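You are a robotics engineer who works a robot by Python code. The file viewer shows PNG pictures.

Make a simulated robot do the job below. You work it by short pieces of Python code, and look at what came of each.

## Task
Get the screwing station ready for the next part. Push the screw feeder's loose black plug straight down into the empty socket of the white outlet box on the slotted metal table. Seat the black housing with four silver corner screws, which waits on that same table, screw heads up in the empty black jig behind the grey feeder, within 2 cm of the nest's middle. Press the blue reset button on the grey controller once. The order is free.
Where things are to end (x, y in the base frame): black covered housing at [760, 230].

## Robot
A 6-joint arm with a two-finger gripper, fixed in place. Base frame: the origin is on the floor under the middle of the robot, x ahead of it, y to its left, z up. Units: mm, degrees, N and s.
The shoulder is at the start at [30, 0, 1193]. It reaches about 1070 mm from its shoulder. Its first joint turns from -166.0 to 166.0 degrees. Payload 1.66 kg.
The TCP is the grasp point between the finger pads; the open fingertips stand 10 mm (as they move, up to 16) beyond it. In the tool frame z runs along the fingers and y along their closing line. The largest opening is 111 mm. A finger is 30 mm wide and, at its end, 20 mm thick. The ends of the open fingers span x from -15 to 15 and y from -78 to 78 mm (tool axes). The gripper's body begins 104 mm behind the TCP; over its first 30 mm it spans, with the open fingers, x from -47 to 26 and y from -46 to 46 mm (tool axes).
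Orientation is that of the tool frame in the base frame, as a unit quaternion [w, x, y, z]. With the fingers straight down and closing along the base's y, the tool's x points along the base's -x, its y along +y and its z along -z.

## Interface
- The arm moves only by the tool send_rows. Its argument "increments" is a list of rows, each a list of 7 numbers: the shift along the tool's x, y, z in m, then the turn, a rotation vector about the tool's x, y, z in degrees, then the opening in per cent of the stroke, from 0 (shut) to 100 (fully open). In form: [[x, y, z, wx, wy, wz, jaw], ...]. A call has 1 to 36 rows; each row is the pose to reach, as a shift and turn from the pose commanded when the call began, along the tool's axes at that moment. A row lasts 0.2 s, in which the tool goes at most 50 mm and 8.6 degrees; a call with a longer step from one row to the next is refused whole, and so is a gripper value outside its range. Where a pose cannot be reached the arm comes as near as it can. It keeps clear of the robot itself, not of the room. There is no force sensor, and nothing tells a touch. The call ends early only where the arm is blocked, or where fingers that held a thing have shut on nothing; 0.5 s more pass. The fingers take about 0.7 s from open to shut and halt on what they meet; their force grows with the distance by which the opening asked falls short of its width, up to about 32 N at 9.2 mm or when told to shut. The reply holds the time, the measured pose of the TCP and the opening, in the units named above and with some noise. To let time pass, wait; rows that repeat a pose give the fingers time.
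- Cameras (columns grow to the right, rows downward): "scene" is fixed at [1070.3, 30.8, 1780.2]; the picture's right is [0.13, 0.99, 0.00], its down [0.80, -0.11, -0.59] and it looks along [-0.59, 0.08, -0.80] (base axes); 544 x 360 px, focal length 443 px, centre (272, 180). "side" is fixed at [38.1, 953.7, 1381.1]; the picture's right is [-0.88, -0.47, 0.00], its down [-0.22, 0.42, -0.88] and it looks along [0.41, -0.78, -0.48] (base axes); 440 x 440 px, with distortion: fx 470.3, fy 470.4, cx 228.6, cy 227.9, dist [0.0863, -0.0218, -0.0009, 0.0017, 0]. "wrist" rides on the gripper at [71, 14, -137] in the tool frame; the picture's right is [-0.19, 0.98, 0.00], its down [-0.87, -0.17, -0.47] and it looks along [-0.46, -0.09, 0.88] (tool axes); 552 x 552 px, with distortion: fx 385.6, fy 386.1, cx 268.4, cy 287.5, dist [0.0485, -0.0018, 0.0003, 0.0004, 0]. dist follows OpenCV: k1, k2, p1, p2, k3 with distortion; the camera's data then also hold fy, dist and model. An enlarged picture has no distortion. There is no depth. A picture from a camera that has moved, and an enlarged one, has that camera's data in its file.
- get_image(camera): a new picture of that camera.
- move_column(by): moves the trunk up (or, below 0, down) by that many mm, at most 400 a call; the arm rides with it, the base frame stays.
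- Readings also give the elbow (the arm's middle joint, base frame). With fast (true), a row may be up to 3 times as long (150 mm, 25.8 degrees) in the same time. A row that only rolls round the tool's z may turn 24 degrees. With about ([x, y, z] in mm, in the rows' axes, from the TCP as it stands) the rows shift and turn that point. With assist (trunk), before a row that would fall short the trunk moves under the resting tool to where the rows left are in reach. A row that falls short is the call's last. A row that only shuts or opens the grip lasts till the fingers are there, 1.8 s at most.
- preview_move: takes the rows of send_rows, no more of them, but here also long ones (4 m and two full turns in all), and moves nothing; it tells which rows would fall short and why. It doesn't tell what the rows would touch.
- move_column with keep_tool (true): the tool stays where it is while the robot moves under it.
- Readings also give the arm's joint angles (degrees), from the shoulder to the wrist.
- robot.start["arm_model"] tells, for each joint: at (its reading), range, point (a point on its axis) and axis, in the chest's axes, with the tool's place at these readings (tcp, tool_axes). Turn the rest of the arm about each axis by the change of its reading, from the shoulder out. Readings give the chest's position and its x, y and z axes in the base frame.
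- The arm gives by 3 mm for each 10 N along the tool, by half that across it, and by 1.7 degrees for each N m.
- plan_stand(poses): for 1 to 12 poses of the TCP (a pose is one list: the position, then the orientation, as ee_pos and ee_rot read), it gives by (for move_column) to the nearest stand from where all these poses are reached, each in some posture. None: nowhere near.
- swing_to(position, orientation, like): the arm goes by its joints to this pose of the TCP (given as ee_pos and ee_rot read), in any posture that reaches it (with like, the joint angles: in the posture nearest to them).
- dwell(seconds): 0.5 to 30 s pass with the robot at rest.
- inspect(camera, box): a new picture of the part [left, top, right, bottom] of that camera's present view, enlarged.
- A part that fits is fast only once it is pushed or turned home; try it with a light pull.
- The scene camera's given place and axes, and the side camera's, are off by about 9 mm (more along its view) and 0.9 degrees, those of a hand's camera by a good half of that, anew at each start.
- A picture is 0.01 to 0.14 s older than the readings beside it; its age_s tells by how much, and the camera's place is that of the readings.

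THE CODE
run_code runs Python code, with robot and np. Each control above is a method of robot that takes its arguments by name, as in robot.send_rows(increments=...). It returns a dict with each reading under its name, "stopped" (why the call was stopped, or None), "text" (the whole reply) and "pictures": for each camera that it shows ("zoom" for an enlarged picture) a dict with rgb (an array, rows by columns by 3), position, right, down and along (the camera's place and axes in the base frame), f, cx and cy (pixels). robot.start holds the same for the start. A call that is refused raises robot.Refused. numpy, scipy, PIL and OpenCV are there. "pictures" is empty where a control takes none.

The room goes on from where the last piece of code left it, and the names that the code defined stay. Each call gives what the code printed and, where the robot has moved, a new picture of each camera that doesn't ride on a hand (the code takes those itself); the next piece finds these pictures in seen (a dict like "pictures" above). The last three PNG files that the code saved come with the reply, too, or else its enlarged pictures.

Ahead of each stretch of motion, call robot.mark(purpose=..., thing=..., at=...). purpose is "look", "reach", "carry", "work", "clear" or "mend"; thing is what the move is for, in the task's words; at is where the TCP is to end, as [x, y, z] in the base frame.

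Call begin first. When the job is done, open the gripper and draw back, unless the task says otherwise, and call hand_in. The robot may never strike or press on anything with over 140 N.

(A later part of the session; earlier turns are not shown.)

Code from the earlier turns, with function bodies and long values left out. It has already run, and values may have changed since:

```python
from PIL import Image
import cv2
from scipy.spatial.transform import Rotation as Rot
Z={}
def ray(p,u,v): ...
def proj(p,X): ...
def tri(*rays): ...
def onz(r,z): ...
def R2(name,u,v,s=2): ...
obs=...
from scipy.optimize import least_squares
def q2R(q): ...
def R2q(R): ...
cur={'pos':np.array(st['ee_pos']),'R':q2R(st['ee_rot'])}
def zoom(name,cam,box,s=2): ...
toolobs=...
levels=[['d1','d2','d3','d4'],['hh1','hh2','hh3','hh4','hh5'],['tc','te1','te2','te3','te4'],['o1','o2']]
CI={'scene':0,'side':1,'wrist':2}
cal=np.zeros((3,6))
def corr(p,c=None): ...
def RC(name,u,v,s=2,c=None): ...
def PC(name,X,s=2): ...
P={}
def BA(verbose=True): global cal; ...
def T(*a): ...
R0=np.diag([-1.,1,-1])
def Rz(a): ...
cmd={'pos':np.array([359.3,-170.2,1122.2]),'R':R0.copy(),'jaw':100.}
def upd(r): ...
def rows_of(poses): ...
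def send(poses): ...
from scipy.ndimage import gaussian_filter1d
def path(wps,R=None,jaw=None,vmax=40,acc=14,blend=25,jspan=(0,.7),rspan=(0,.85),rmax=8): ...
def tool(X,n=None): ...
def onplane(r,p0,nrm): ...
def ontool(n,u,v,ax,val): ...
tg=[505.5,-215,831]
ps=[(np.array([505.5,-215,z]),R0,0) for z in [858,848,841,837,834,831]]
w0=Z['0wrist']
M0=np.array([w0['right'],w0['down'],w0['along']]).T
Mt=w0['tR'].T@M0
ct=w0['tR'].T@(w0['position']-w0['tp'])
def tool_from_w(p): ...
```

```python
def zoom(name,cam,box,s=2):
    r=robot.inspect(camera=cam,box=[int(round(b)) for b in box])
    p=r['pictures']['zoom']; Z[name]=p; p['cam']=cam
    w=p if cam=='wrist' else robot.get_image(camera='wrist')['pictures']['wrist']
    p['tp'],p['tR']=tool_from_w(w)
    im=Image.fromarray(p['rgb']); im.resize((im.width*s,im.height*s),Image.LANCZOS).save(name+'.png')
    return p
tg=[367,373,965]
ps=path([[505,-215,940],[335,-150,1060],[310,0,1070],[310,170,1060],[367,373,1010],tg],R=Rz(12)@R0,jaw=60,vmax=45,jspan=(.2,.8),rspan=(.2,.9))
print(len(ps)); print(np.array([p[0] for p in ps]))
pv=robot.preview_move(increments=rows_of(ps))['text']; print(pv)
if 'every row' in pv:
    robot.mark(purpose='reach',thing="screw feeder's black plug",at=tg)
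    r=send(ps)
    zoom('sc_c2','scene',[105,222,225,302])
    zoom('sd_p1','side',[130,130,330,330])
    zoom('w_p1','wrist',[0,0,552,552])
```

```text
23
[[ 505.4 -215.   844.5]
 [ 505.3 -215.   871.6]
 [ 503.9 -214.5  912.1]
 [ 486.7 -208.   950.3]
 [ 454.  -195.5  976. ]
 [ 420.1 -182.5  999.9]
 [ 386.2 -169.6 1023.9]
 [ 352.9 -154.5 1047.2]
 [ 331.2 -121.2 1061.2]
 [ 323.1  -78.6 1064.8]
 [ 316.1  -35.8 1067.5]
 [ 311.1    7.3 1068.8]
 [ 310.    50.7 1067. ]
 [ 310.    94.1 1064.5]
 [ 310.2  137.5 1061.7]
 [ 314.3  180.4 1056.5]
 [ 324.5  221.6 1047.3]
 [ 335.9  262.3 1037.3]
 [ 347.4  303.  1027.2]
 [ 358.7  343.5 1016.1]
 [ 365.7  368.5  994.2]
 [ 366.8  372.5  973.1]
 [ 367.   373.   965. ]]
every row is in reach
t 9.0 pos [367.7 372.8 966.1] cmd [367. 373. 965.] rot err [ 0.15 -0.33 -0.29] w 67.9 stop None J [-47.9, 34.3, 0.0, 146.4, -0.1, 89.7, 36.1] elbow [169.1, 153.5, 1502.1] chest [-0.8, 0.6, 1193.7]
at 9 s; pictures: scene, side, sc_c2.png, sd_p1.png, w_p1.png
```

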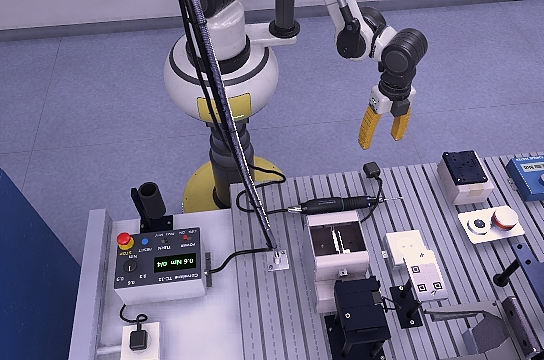

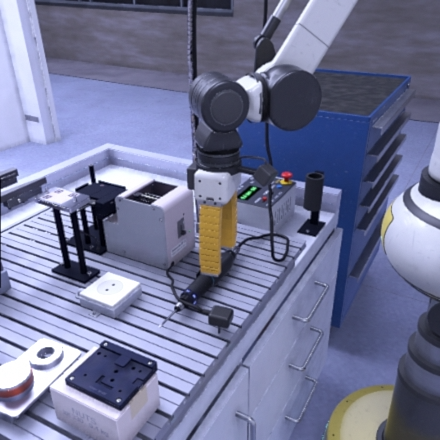

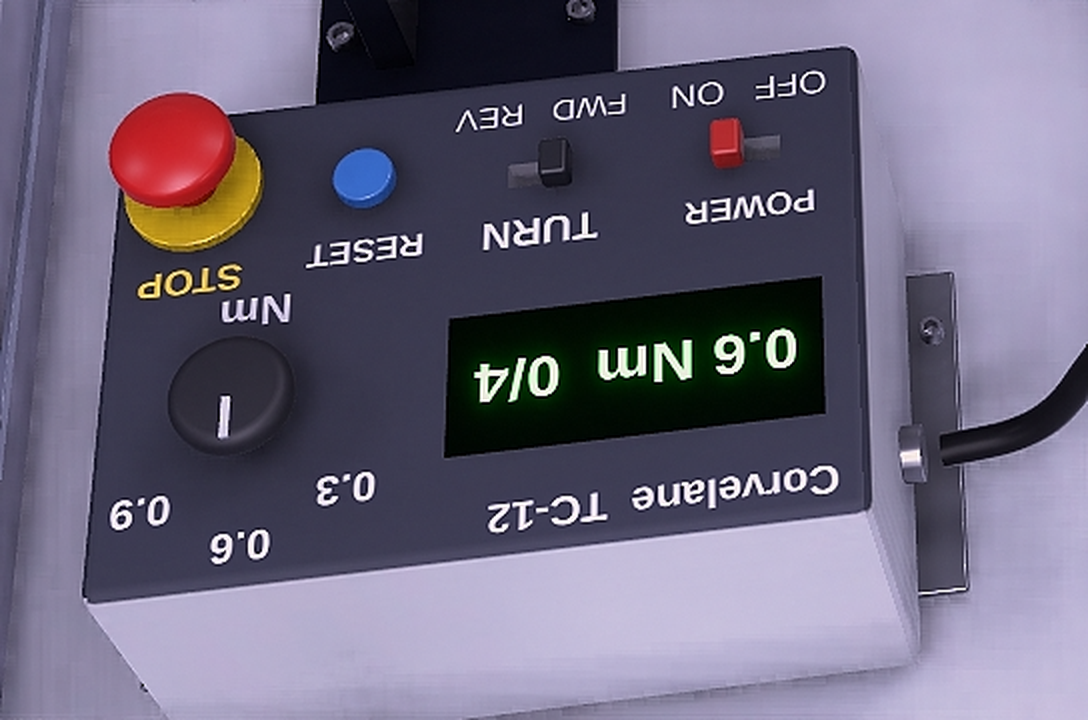

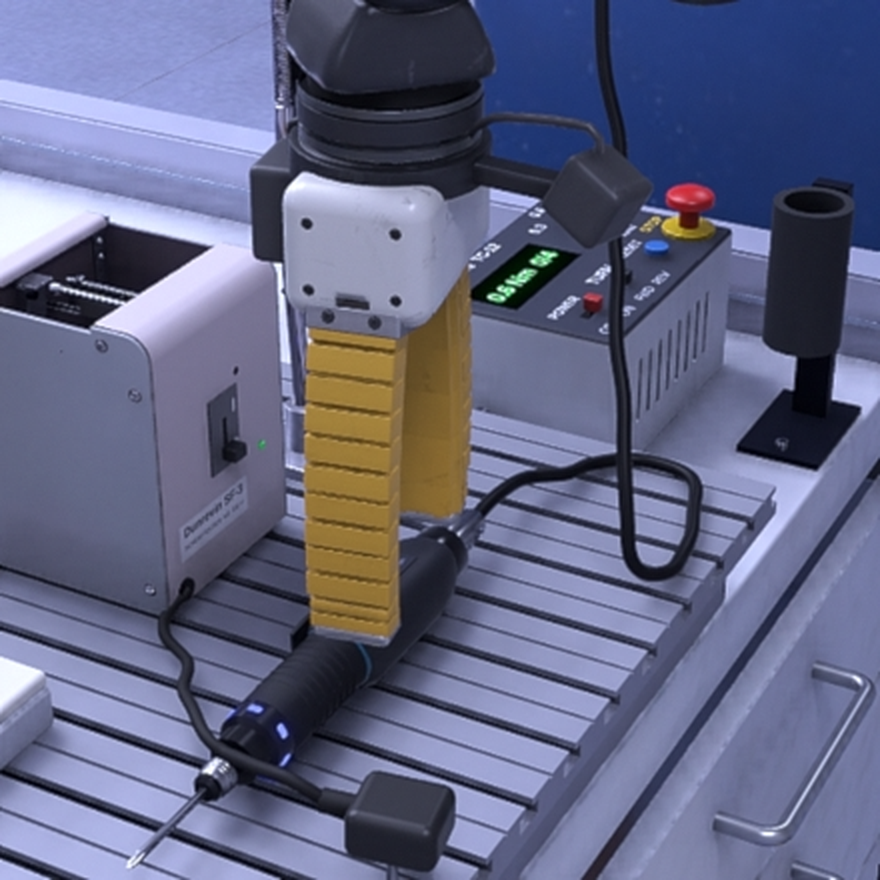

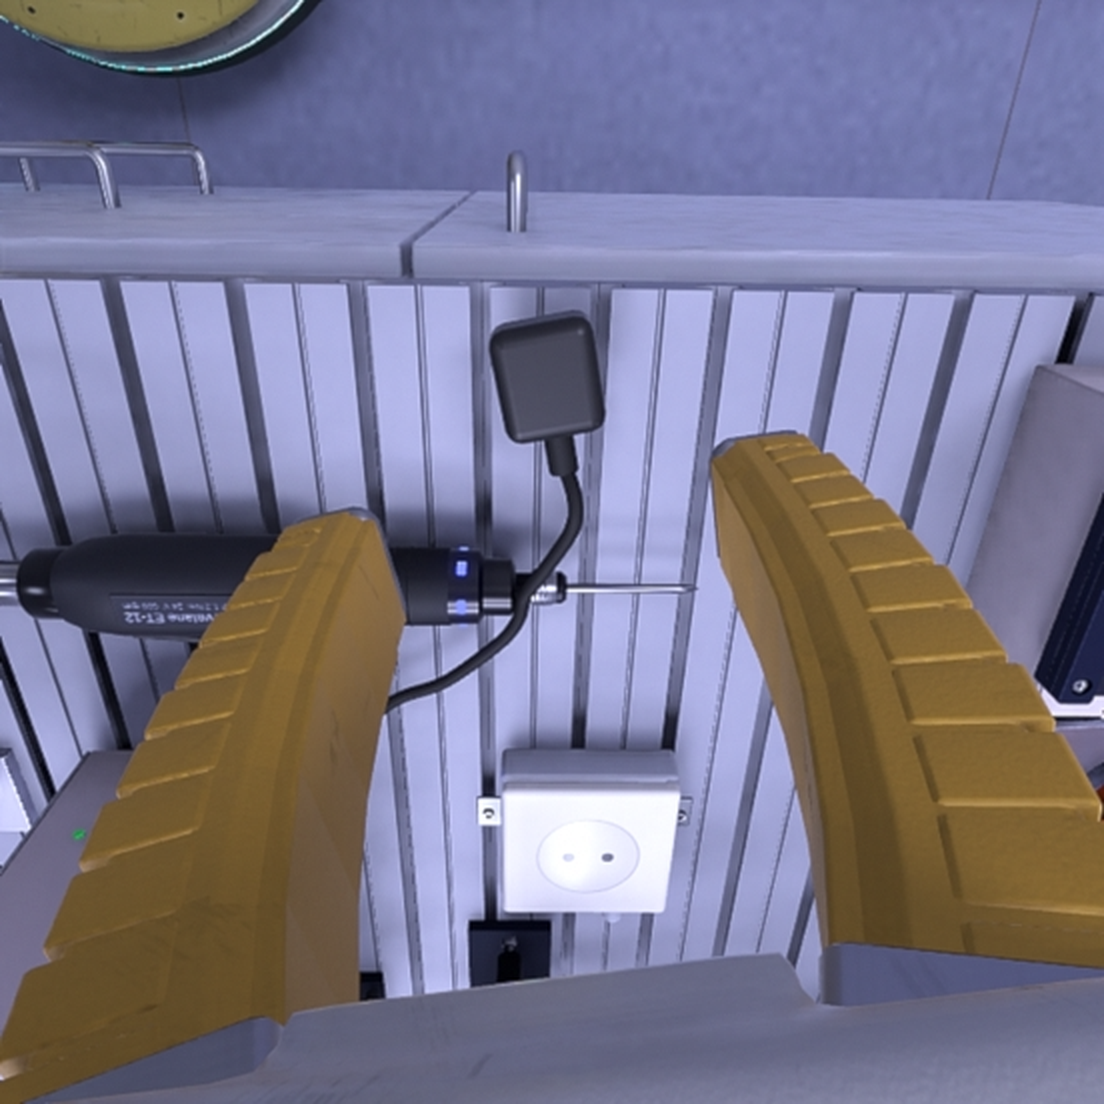

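```python
zoom('w_p2','wrist',[200,120,340,260])
zoom('w_o','wrist',[230,365,360,495])
zoom('sd_g','side',[175,165,285,280])
```

```text
at 9 s; pictures: w_p2.png, w_o.png, sd_g.png
```

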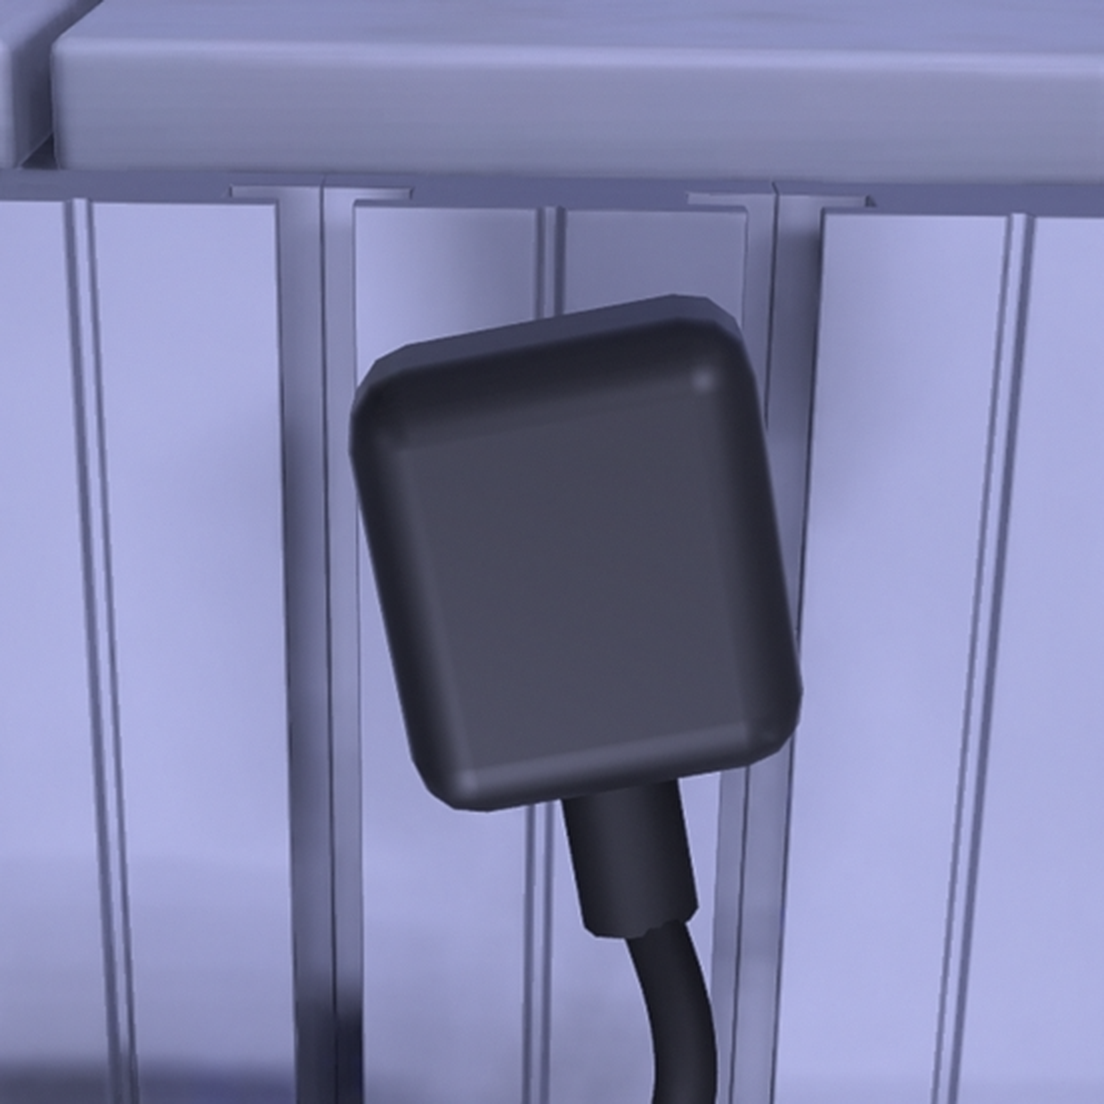

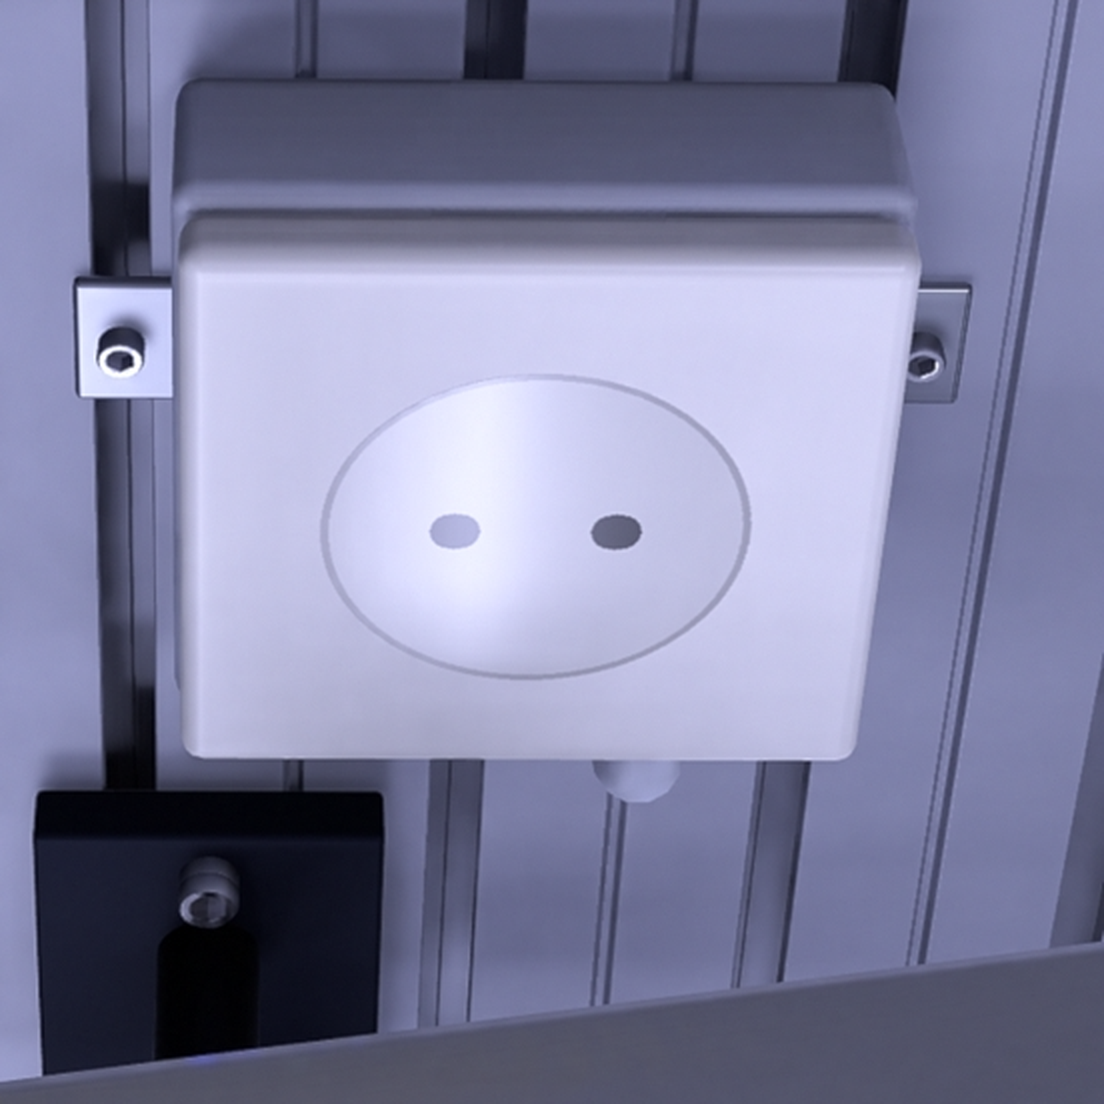

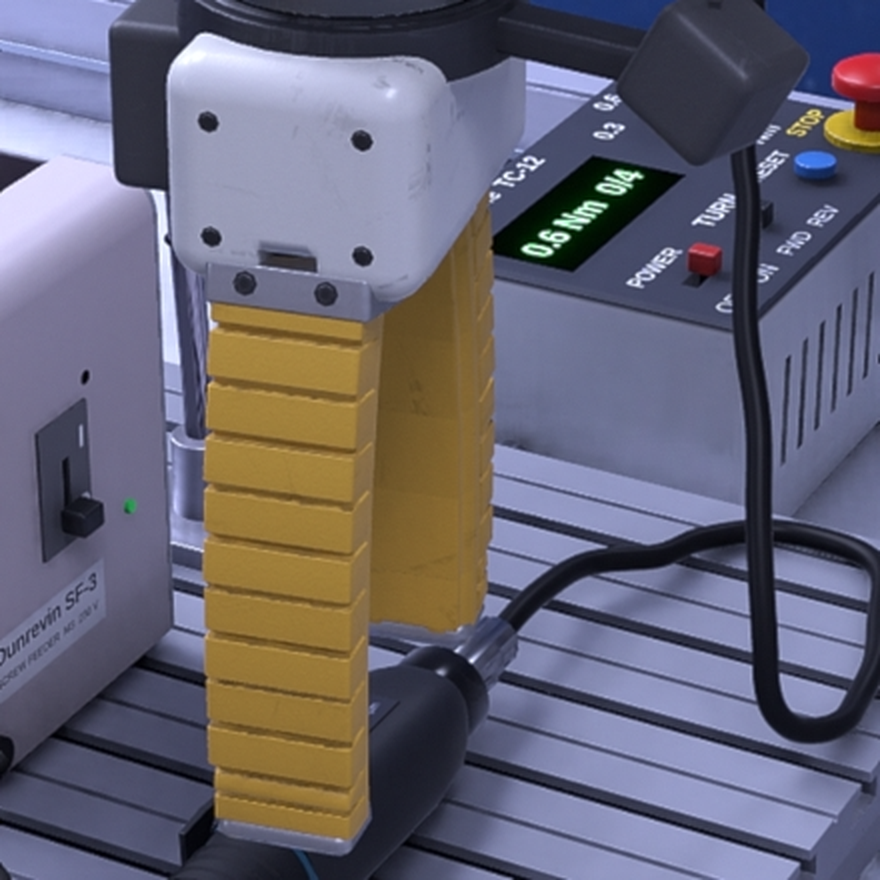

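```python
zoom('sc_g','scene',[330,80,440,153])
zoom('w_h1','wrist',[450,300,550,400])
zoom('w_lead','wrist',[170,210,370,410])
```

```text
at 9 s; pictures: sc_g.png, w_h1.png, w_lead.png
```

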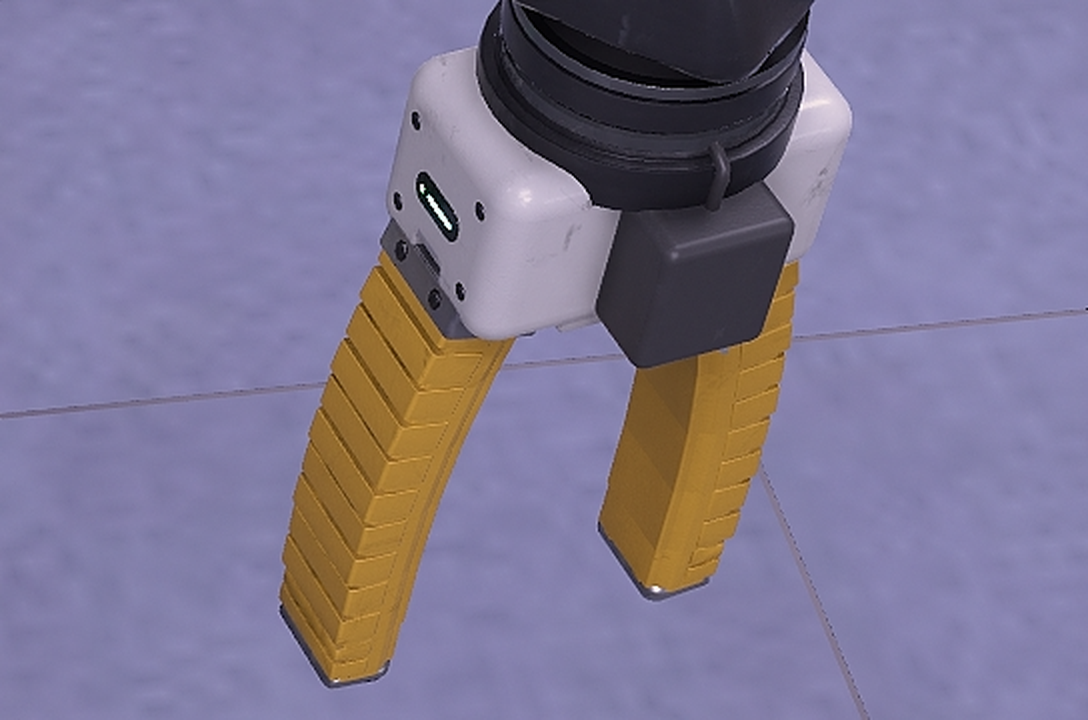

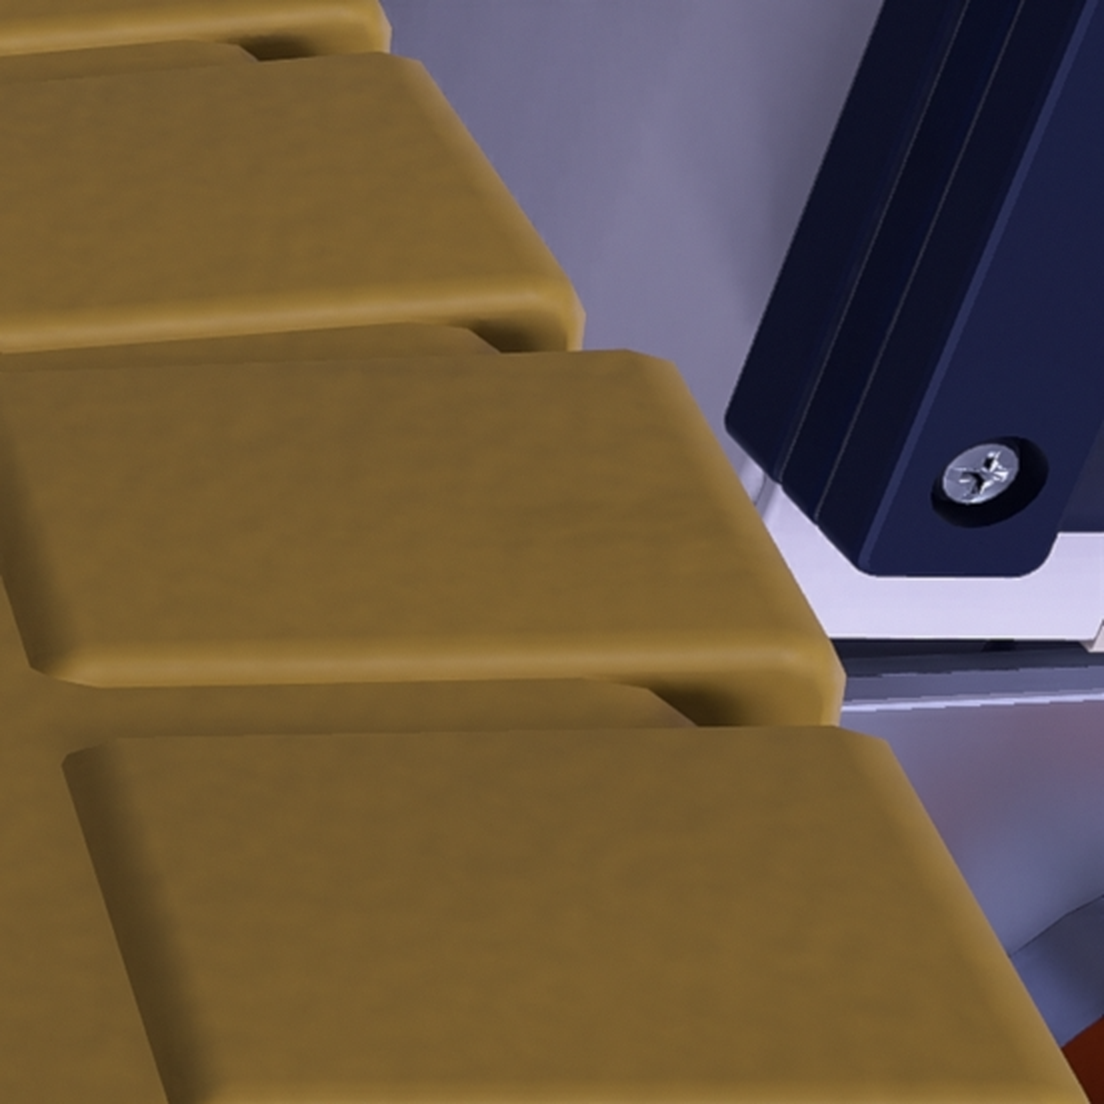

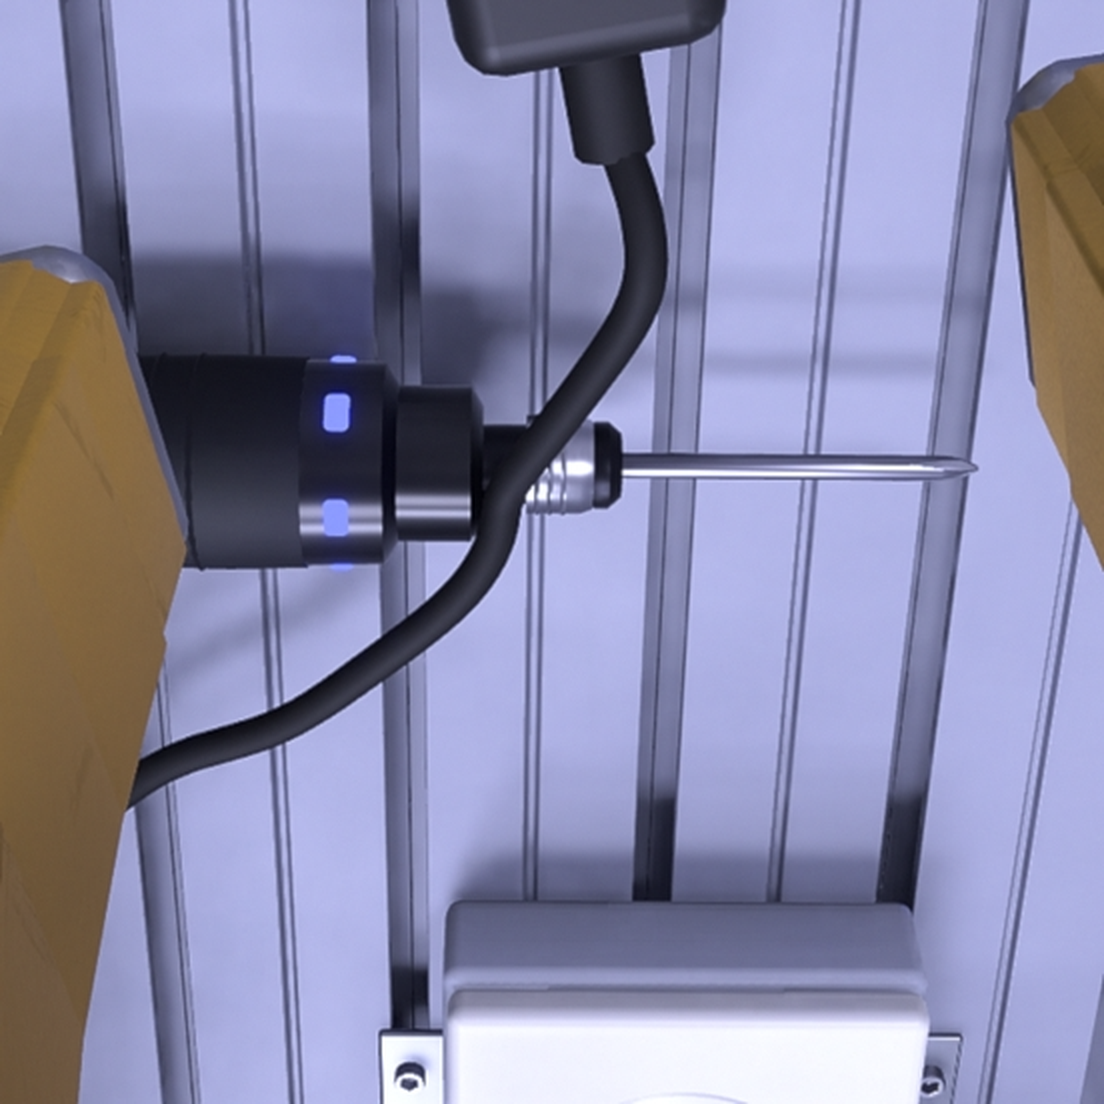

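```python
for n in ['sd_b1','sc_b1','w_b1']: Z[n]['tp'],Z[n]['tR']=tool_from_w(Z['w_b1'])
obs['tc']=obs['tc'][:2]; obs['ps']=obs['ps'][:2]
obs['o1'].append(('w_o',454.5,530.5)); obs['o2'].append(('w_o',616,531)); obs['calb'].append(('w_o',208,906))
obs['te1'].append(('w_p2',355,206)); obs['te2'].append(('w_p2',275,205))
obs['te5']=[('w_p2',746,212),('sd_plug',530,724)]; levels[2].append('te5')
obs['hs1'].append(('w_h1',982,474))
obs['ob1']=[('w_o',120,360),('sc_out',342,311)]; obs['ob2']=[('w_o',923,366),('sd_out',266,631)]
obs['tip']=[('w_lead',977,467),('sd_lead',152,738),('sc_lead',820,438)]
# tool screws: (pic,u,v,set,sx,sy)
tscr=[('sd_g',244,283,0,-1,1),('sd_g',325,294,0,1,1),('sd_b1',412,52,0,-1,1),('sd_b1',479,63,0,1,1),('sd_f',441,9,0,1,1),('sd_f',353,4,0,-1,1),('sc_g',401,249,0,1,-1),('sc_g',434,300,0,-1,-1),
('sd_g',211,237,1,-1,1),('sd_g',363,256,1,1,1),('sd_b1',514,22,1,1,1),('sc_g',397,201,1,1,-1),('sc_g',460,291,1,-1,-1),
('sd_g',208,121,2,-1,1),('sd_g',361,140,2,1,1),('sc_g',416,120,2,1,-1),('sc_g',480,211,2,-1,-1)]
tpar=np.array([[8,46,-105],[15,45,-115],[15,45,-140.]])
G={}
def gk(p): return tuple(np.round(p['tp'],0))
def tposeC(p,g=None):
    g=G if g is None else g
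    e=g.get(gk(p),np.zeros(6)); dR=Rot.from_rotvec(np.radians(e[3:])).as_matrix()
    return p['tp']+e[:3],dR@p['tR'],dR
def corr(p,c=None,g=None):
    c=cal if c is None else c
    d=c[CI[p['cam']]]
    M=np.array([p['right'],p['down'],p['along']]).T
    U,_,Vt=np.linalg.svd(M); M=U@Vt
    M2=M@Rot.from_rotvec(np.radians(d[3:])).as_matrix(); o=p['position']+M@d[:3]
    if p['cam']=='wrist':
        tp,_,dR=tposeC(p,g); o=tp+dR@(o-p['tp']); M2=dR@M2
    q=dict(p); q['position']=o; q['right'],q['down'],q['along']=M2.T
    return q
def BA(verbose=True):
    global cal,tpar
    names=set(a[0] for o in obs.values() for a in o)|set(a[0] for a in tscr)|set(a[0] for a in toolobs)
    keys=sorted(set(gk(Z[n]) for n in names))
    def unpack(x): return x[:18].reshape(3,6),x[18:27].reshape(3,3),{k:x[27+6*i:33+6*i] for i,k in enumerate(keys)}
    def f(x,ret=False):
        c,tp,g=unpack(x); C={n:corr(Z[n],c,g) for n in names}
        rc=lambda n,u,v: ray(C[n],(u+.5)/2-.5,(v+.5)/2-.5)
        out={};res=[]
        for k,o in obs.items():
            rs=[rc(*a) for a in o]; X,_=tri(*rs)
            ws=[1/(0.1+np.linalg.norm(X-r[0])*0.6/Z[a[0]]['f']) for r,a in zip(rs,o)]
            A=np.zeros((3,3));b=np.zeros(3)
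            for (oo,d),w in zip(rs,ws):
                M=(np.eye(3)-np.outer(d,d))*w*w;A+=M;b+=M@oo
            X=np.linalg.solve(A,b); out[k]=X
            for (oo,d),w in zip(rs,ws): e=X-oo; res+=list((e-d*(e@d))*w)
        if ret: return out
        for n,u,v,t,sg in toolobs+[(n,u,v,tp[s]*[sx,sy,1],.4) for n,u,v,s,sx,sy in tscr]:
            a,b,_=tposeC(Z[n],g); X=a+b@np.array(t,float); o,d=rc(n,u,v); e=X-o; res+=list((e-d*(e@d))/sg)
        for L in levels:
            z=np.array([out[k][2] for k in L]); res+=list((z-z.mean())/0.4)
        res+=list(c[0]/[5,5,9,.55,.55,.55])+list(c[1]/[5,5,9,.55,.55,.55])+list(c[2]/[3,3,5,.33,.33,.33])
        for k in keys: res+=list(g[k]/[.45,.45,.45,.1,.1,.1])
        return np.array(res)
    x0=np.r_[cal.ravel(),tpar.ravel(),np.concatenate([G.get(k,np.zeros(6)) for k in keys])]
    s=least_squares(f,x0,loss='soft_l1',f_scale=2,max_nfev=25)
    cal,tpar,g=unpack(s.x); G.update(g); P.update(f(s.x,True))
    with np.printoptions(precision=2):
        print(cal, s.cost); print(np.sqrt(np.diag(np.linalg.inv(s.jac.T@s.jac)))[:18].reshape(3,6)); print(tpar)
        for k in keys: print(np.array(k),G[k])
    if verbose:
        for k,o in obs.items():
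            print(k,P[k],np.array([np.linalg.norm(np.cross(P[k]-RC(*a)[0],RC(*a)[1])) for a in o]))
BA()
```

```text
[[-12.4   -5.61  14.57  -0.    -0.49  -0.09]
 [ -1.92   2.64   2.49  -0.08  -0.27  -0.  ]
 [ -2.96   2.77  -2.17   0.13   0.02   0.12]] 23.962753523156422
[[2.11 2.66 1.69 0.15 0.11 0.07]
 [1.29 1.65 1.63 0.07 0.08 0.09]
 [0.99 0.97 1.37 0.13 0.14 0.11]]
[[   8.25   45.35 -112.63]
 [  15.3    44.24 -121.46]
 [  15.21   44.18 -145.27]]
[ 359. -170. 1122.] [-0.08 -0.04  0.21  0.05 -0.01  0.02]
[369. 372. 964.] [-0.   -0.08  0.1  -0.02  0.05 -0.01]
[ 506. -217.  867.] [ 0.13  0.17 -0.3  -0.04 -0.01 -0.01]
btn [ 503.7 -223.6  825.5] [0.3 0.3 0.2]
d1 [ 546.7 -200.4  820.4] [0.2 0.2 0.1]
d2 [ 546.8 -102.9  820.3] [0.3 0.2 0.1 0.1]
d3 [ 586.  -103.   820.1] [0.4 0.2 0.1 0.1]
d4 [ 586.1 -200.8  820.1] [0.4 0.1 0.2]
hs1 [461.  562.1 879.3] [0.1 0.2 0. ]
hs2 [378.1 562.2 879.3] [0.1 0.1]
hs3 [378.2 631.8 874.4] [0. 0.]
hs4 [461.2 631.4 874.5] [0.1 0.1]
hh1 [414.1 594.6 875.3] [0. 0.]
hh2 [448.2 619.5 875.2] [0. 0.]
hh3 [386.2 619.7 875.3] [0. 0.]
hh4 [384.1 578.8 875.2] [0. 0.]
hh5 [447.9 578.6 875.2] [0.1 0.1]
o1 [601.2 387.9 830.9] [0.1 0.  0. ]
o2 [601.3 406.8 830.8] [0.  0.1 0. ]
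jdot [780.  197.1 933.4] [0. 0.]
calb [693.7 358.  812.4] [0.1 0.2 0.1]
tc [341.4  -7.5 799.1] [0.2 0.4]
ps [567.1 105.3 809. ] [1.4 0.6]
te1 [341.8 352.2 799.2] [0.1 0.3 0. ]
te2 [341.7 344.6 799.1] [0.2 0.3 0. ]
te3 [341.8 306.9 799. ] [0. 0.]
te4 [341.3 299.7 798.6] [0.1 0.2]
O1 [ 486.9 -103.8  819.8] [0.2 0.3 0.4]
O2 [ 486.8 -131.7  820. ] [0.1 0.2 0.3]
z03 [ 591.1 -220.8  819.8] [0.5 0.2 0.1]
te5 [341.9 389.6 798.5] [0. 0.]
ob1 [601.4 347.3 804.3] [0.  0.1]
ob2 [601.2 447.2 804.4] [0.  0.1]
tip [457.4 438.  818.1] [0.1 0.1 0. ]
at 9 s; pictures: none, as the robot has not moved
```

```python
from scipy.ndimage import map_coordinates
from scipy.spatial import ConvexHull
i=np.arange(300)+.5; ph=np.arccos(1-2*i/300); th=np.pi*(1+5**.5)*i
SPH=np.c_[np.cos(th)*np.sin(ph),np.sin(th)*np.sin(ph),np.cos(ph)]
def projN(q,X):
    X=X-q['position']; z=X@q['along']; return np.c_[q['f']*(X@q['right'])/z+q['cx'],q['f']*(X@q['down'])/z+q['cy']]
def rbox(c,R,h,r):
    return c+(np.sign(SPH)*(np.array(h)-r)+r*SPH)@R.T
def hull(q,X):
    U=projN(q,X); H=ConvexHull(U); return U[H.vertices],H.equations
def edges(n,X,sr=10,N=90,thr=8):
    q=corr(Z[n]); V,_=hull(q,X); V=np.r_[V,V[:1]]
    s=np.r_[0,np.cumsum(np.linalg.norm(np.diff(V,axis=0),axis=1))]
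    g=cv2.GaussianBlur(Z[n]['rgb'].astype(float).max(2),(0,0),.8); out=[]
    for t in np.linspace(0,s[-1],N,endpoint=False):
        k=np.searchsorted(s,t,'right')-1; d=(V[k+1]-V[k])/(s[k+1]-s[k]); p=V[k]+d*(t-s[k]); nr=np.array([d[1],-d[0]])
        ts=np.arange(-sr,sr+.01,.25); pr=map_coordinates(g,[(p[1]+ts*nr[1]),(p[0]+ts*nr[0])],order=1,mode='nearest'); gr=gaussian_filter1d(np.gradient(pr)*4,2)
        j=np.argmax(gr)
        if gr[j]>thr: out.append(p+ts[j]*nr)
    return np.array(out)
def fitplug(names,x0,free,srs=(14,6,4)):
    x=np.array(x0,float); free=np.array(free)
    mk=lambda x: rbox(x[:3],Rot.from_euler('xyz',x[3:6],degrees=True).as_matrix(),x[6:9],x[9])
    for sr in srs:
        E={n:edges(n,mk(x),sr) for n in names}
        def f(y):
            xx=x.copy(); xx[free]=y; X=mk(xx); res=[]
            for n in names:
                q=corr(Z[n]); _,eq=hull(q,X); sc=np.linalg.norm(xx[:3]-q['position'])/q['f']
                res+=list((E[n]@eq[:,:2].T+eq[:,2]).max(1)*sc)
            return res
        s=least_squares(f,x[free],loss='cauchy',f_scale=.2); x[free]=s.x
    ims=[]
    for n in names:
        q=corr(Z[n]); V,_=hull(q,mk(x)); im=cv2.resize(Z[n]['rgb'],None,fx=3,fy=3,interpolation=cv2.INTER_CUBIC)
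        cv2.polylines(im,[np.int32((V+.5)*3)],True,(0,255,0),1)
        R=Rot.from_euler('xyz',x[3:6],degrees=True).as_matrix()
        for sy in(-9.5,9.5):
            U=projN(q,x[:3]+np.array([[0,sy,-x[8]],[0,sy,-x[8]-19]])@R.T); cv2.line(im,tuple(np.int32((U[0]+.5)*3)),tuple(np.int32((U[1]+.5)*3)),(255,0,0),1)
        c=(V.mean(0)+.5)*3; w=np.ptp(V,axis=0).max()*3*.9
        ims.append(np.array(Image.fromarray(im).crop((c[0]-w,c[1]-w,c[0]+w,c[1]+w)).resize((600,600),Image.LANCZOS)))
    Image.fromarray(np.hstack(ims)).save('fit.png')
    with np.printoptions(precision=2): print(x,np.median(np.abs(s.fun)))
    return x
xp=fitplug(['sd_plug','sc_plug','w_p2'],[367.5,373.5,830,0,0,12,20,17,12,4],range(10))
```

```text
[366.92 373.38 830.25  -0.57  -1.77  11.19  19.94  17.92  11.85   6.24] 0.06479304050344588
at 9 s; pictures: fit.png
```

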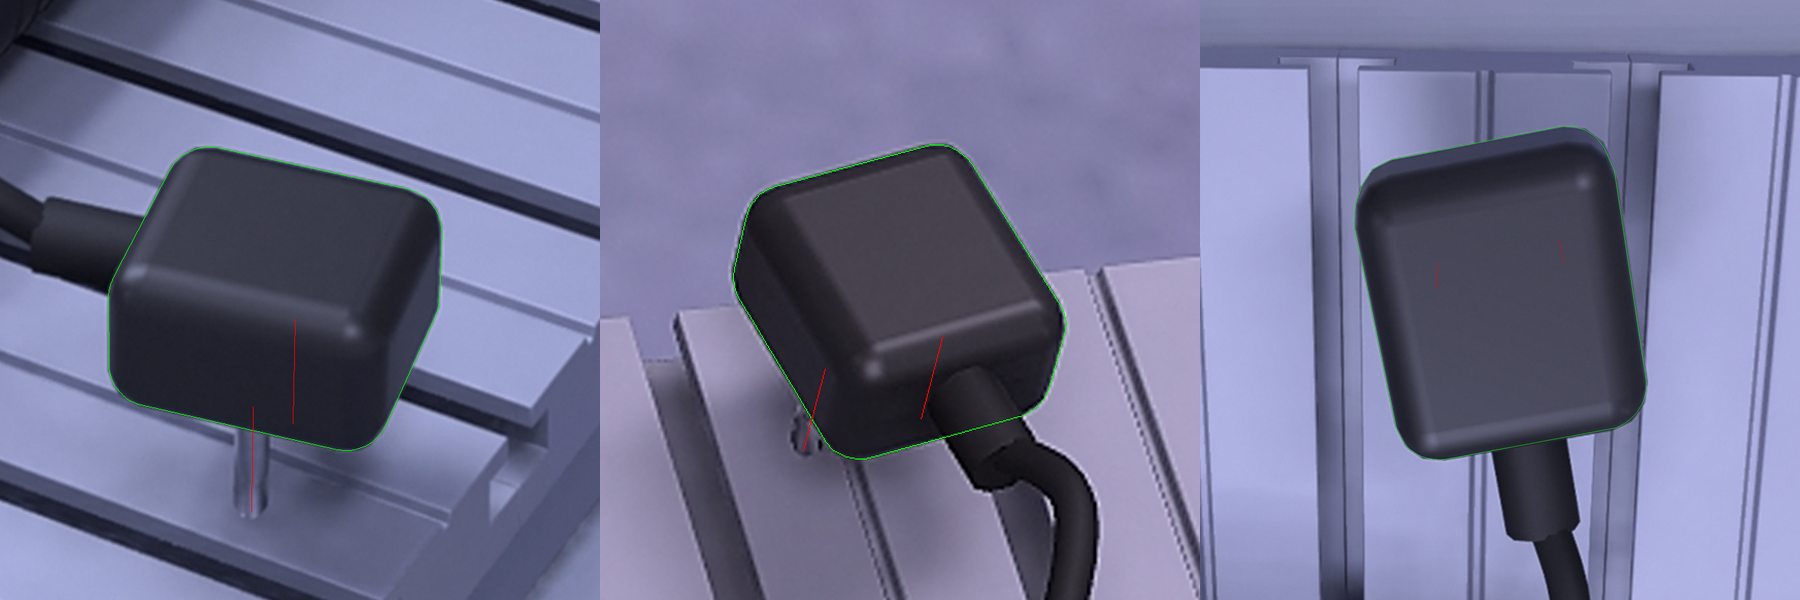

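```python
def toolC(X,n):
    a,b,_=tposeC(Z[n]); return b.T@(X-a)
def ontool(n,u,v,ax,val):
    a,b,_=tposeC(Z[n]); return toolC(onplane(RC(n,u,v),a+b[:,ax]*val,b[:,ax]),n)
for a in [(335,688),(385,678),(655,600),(707,586)]: print(ontool('sc_g',*a,0,-14))
for a in [(345,855),(460,642)]: print(ontool('sd_g',*a,0,14))
Rg=Rot.from_euler('xyz',[0,-1.3,11.3],degrees=True).as_matrix()@R0
tg=[366.2,373.8,837.5]
robot.mark(purpose='reach',thing="screw feeder's black plug",at=tg)
r=send(path([tg],R=Rg,jaw=46,vmax=35,acc=10,jspan=(0,.9)))
zoom('sd_p3','side',[185,275,258,348])
zoom('sc_p3','scene',[330,140,420,200])
zoom('w_p3','wrist',[160,170,400,410])
```

```text
[-14.  -50.9  11.8]
[-14.  -37.   13.4]
[-14.   37.3  12.5]
[-14.   52.   12.8]
[14.  55.   9.7]
[ 14.  -31.2   8.9]
t 10.8 pos [367.8 372.7 837. ] cmd [366.2 373.8 837.5] rot err [-0.03  0.15 -0.05] w 52.5 stop None J [-48.3, 53.0, 0.0, 163.2, -0.7, 89.0, 37.1] elbow [225.9, 222.3, 1420.4] chest [-0.8, 0.6, 1193.7]
at 11 s; pictures: scene, side, sd_p3.png, sc_p3.png, w_p3.png
```

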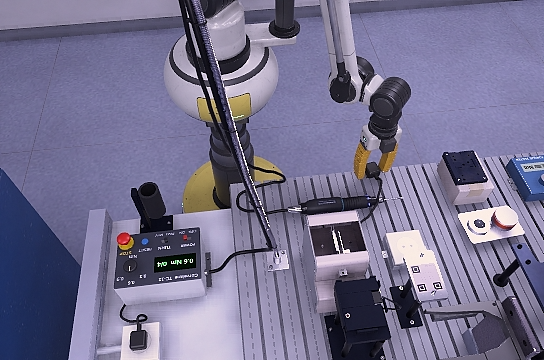

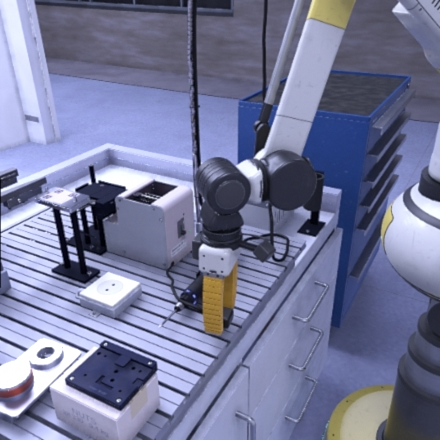

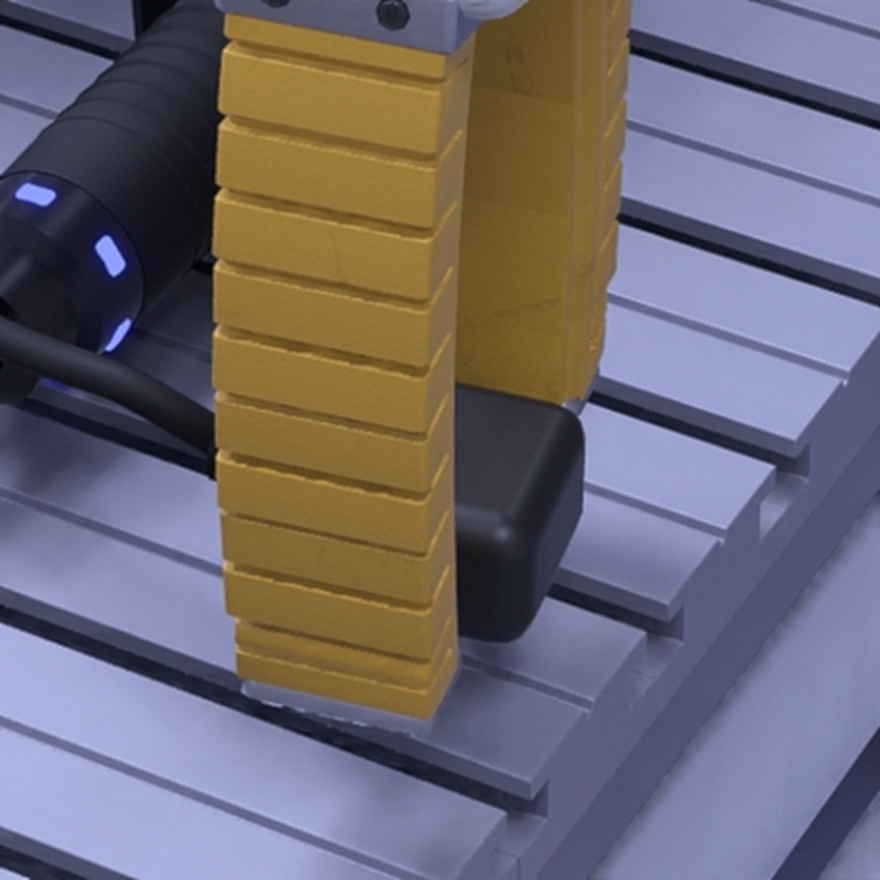

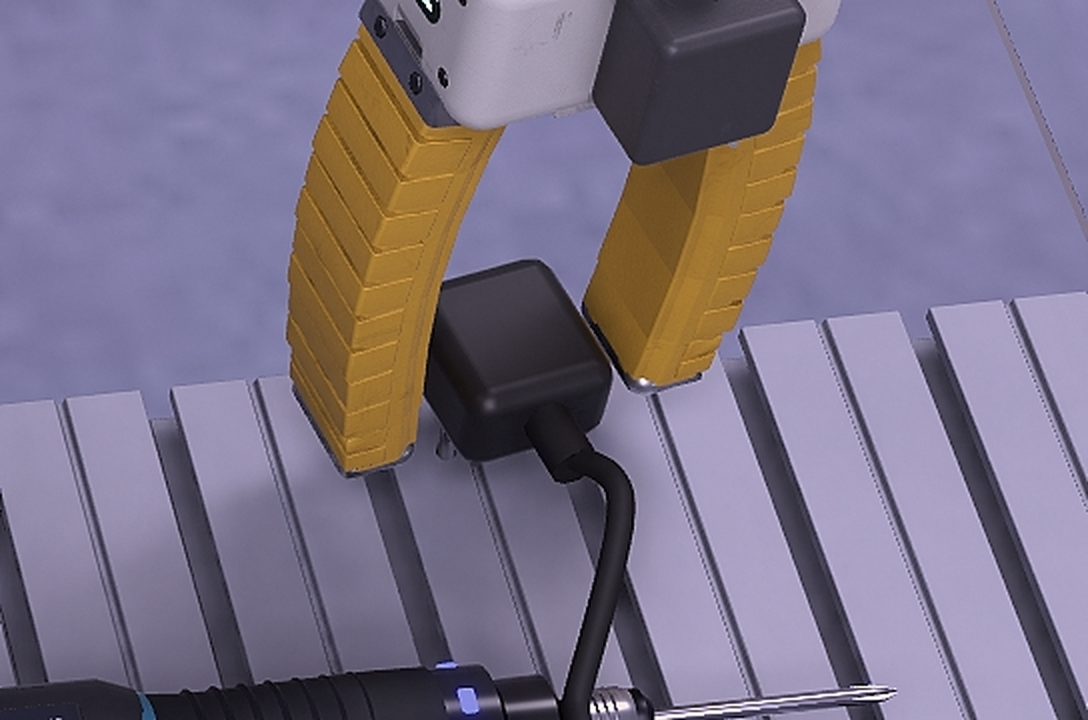

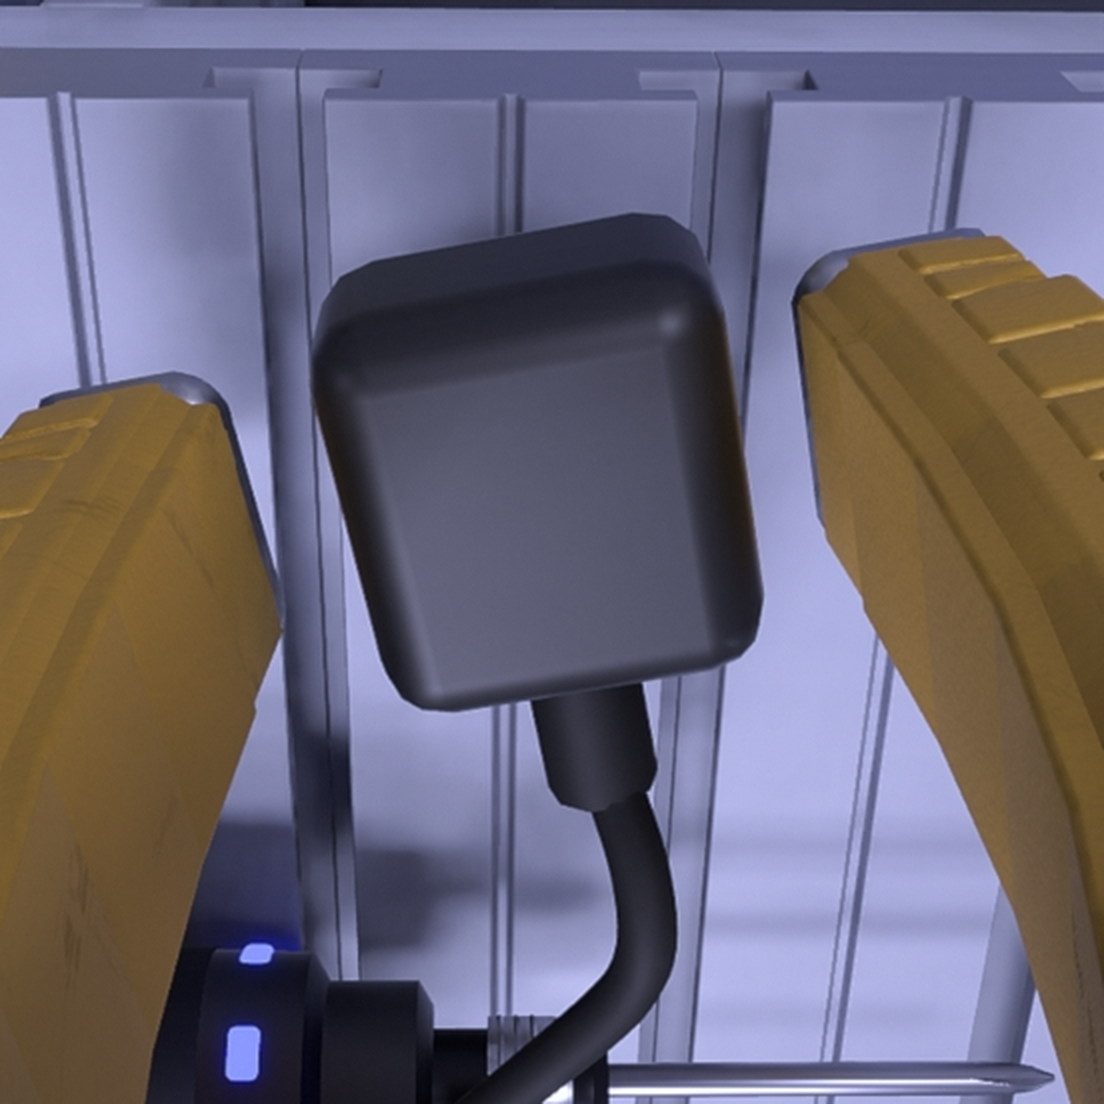

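```python
obs['te1'].append(('w_p3',325,98)); obs['te2'].append(('w_p3',250,97)); obs['te5'].append(('w_p3',697,99)); obs['tip'].append(('w_p3',1055,1079))
tscr+=[('sd_p3',393,13,0,1,1),('sc_p3',380,26,0,1,-1),('sc_p3',416,83,0,-1,-1),('sc_p3',443,77,1,-1,-1)]
r=send([(cmd['pos'],cmd['R'],j) for j in (38,30,0)])
zoom('sd_p4','side',[185,275,258,348])
zoom('sc_p4','scene',[330,140,420,200])
zoom('w_p4','wrist',[160,170,400,410])
BA(False); print(P['o1'],P['o2'])
```

```text
t 12.1 pos [367.6 373.1 838.6] cmd [366.2 373.8 837.5] rot err [-0.03  0.15 -0.05] w 31.6 stop None J [-48.3, 52.8, 0.0, 163.0, -0.7, 89.0, 37.0] elbow [226.5, 222.3, 1422.4] chest [-1.0, 0.5, 1193.7]
[[-12.34  -5.03  13.83   0.04  -0.47  -0.07]
 [ -2.24   2.04   1.43  -0.11  -0.27   0.04]
 [ -3.63   2.1   -2.24   0.07   0.13   0.21]] 27.44581524589551
[[1.92 2.48 1.59 0.14 0.1  0.06]
 [1.2  1.59 1.45 0.06 0.07 0.08]
 [0.71 0.86 1.33 0.12 0.13 0.1 ]]
[[   8.26   45.01 -112.73]
 [  15.35   43.91 -121.55]
 [  15.23   43.87 -145.42]]
[ 359. -170. 1122.] [-0.22 -0.13  0.3   0.03  0.    0.02]
[369. 372. 964.] [ 0.31  0.27  0.27  0.03  0.   -0.01]
[369. 373. 837.] [-0.27 -0.49 -0.26 -0.03  0.06  0.  ]
[ 506. -217.  867.] [ 0.22  0.38 -0.28 -0.02 -0.04 -0.02]
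[601.5 388.2 831.2] [601.6 407.1 831.1]
at 12 s; pictures: scene, side, sd_p4.png, sc_p4.png, w_p4.png
```

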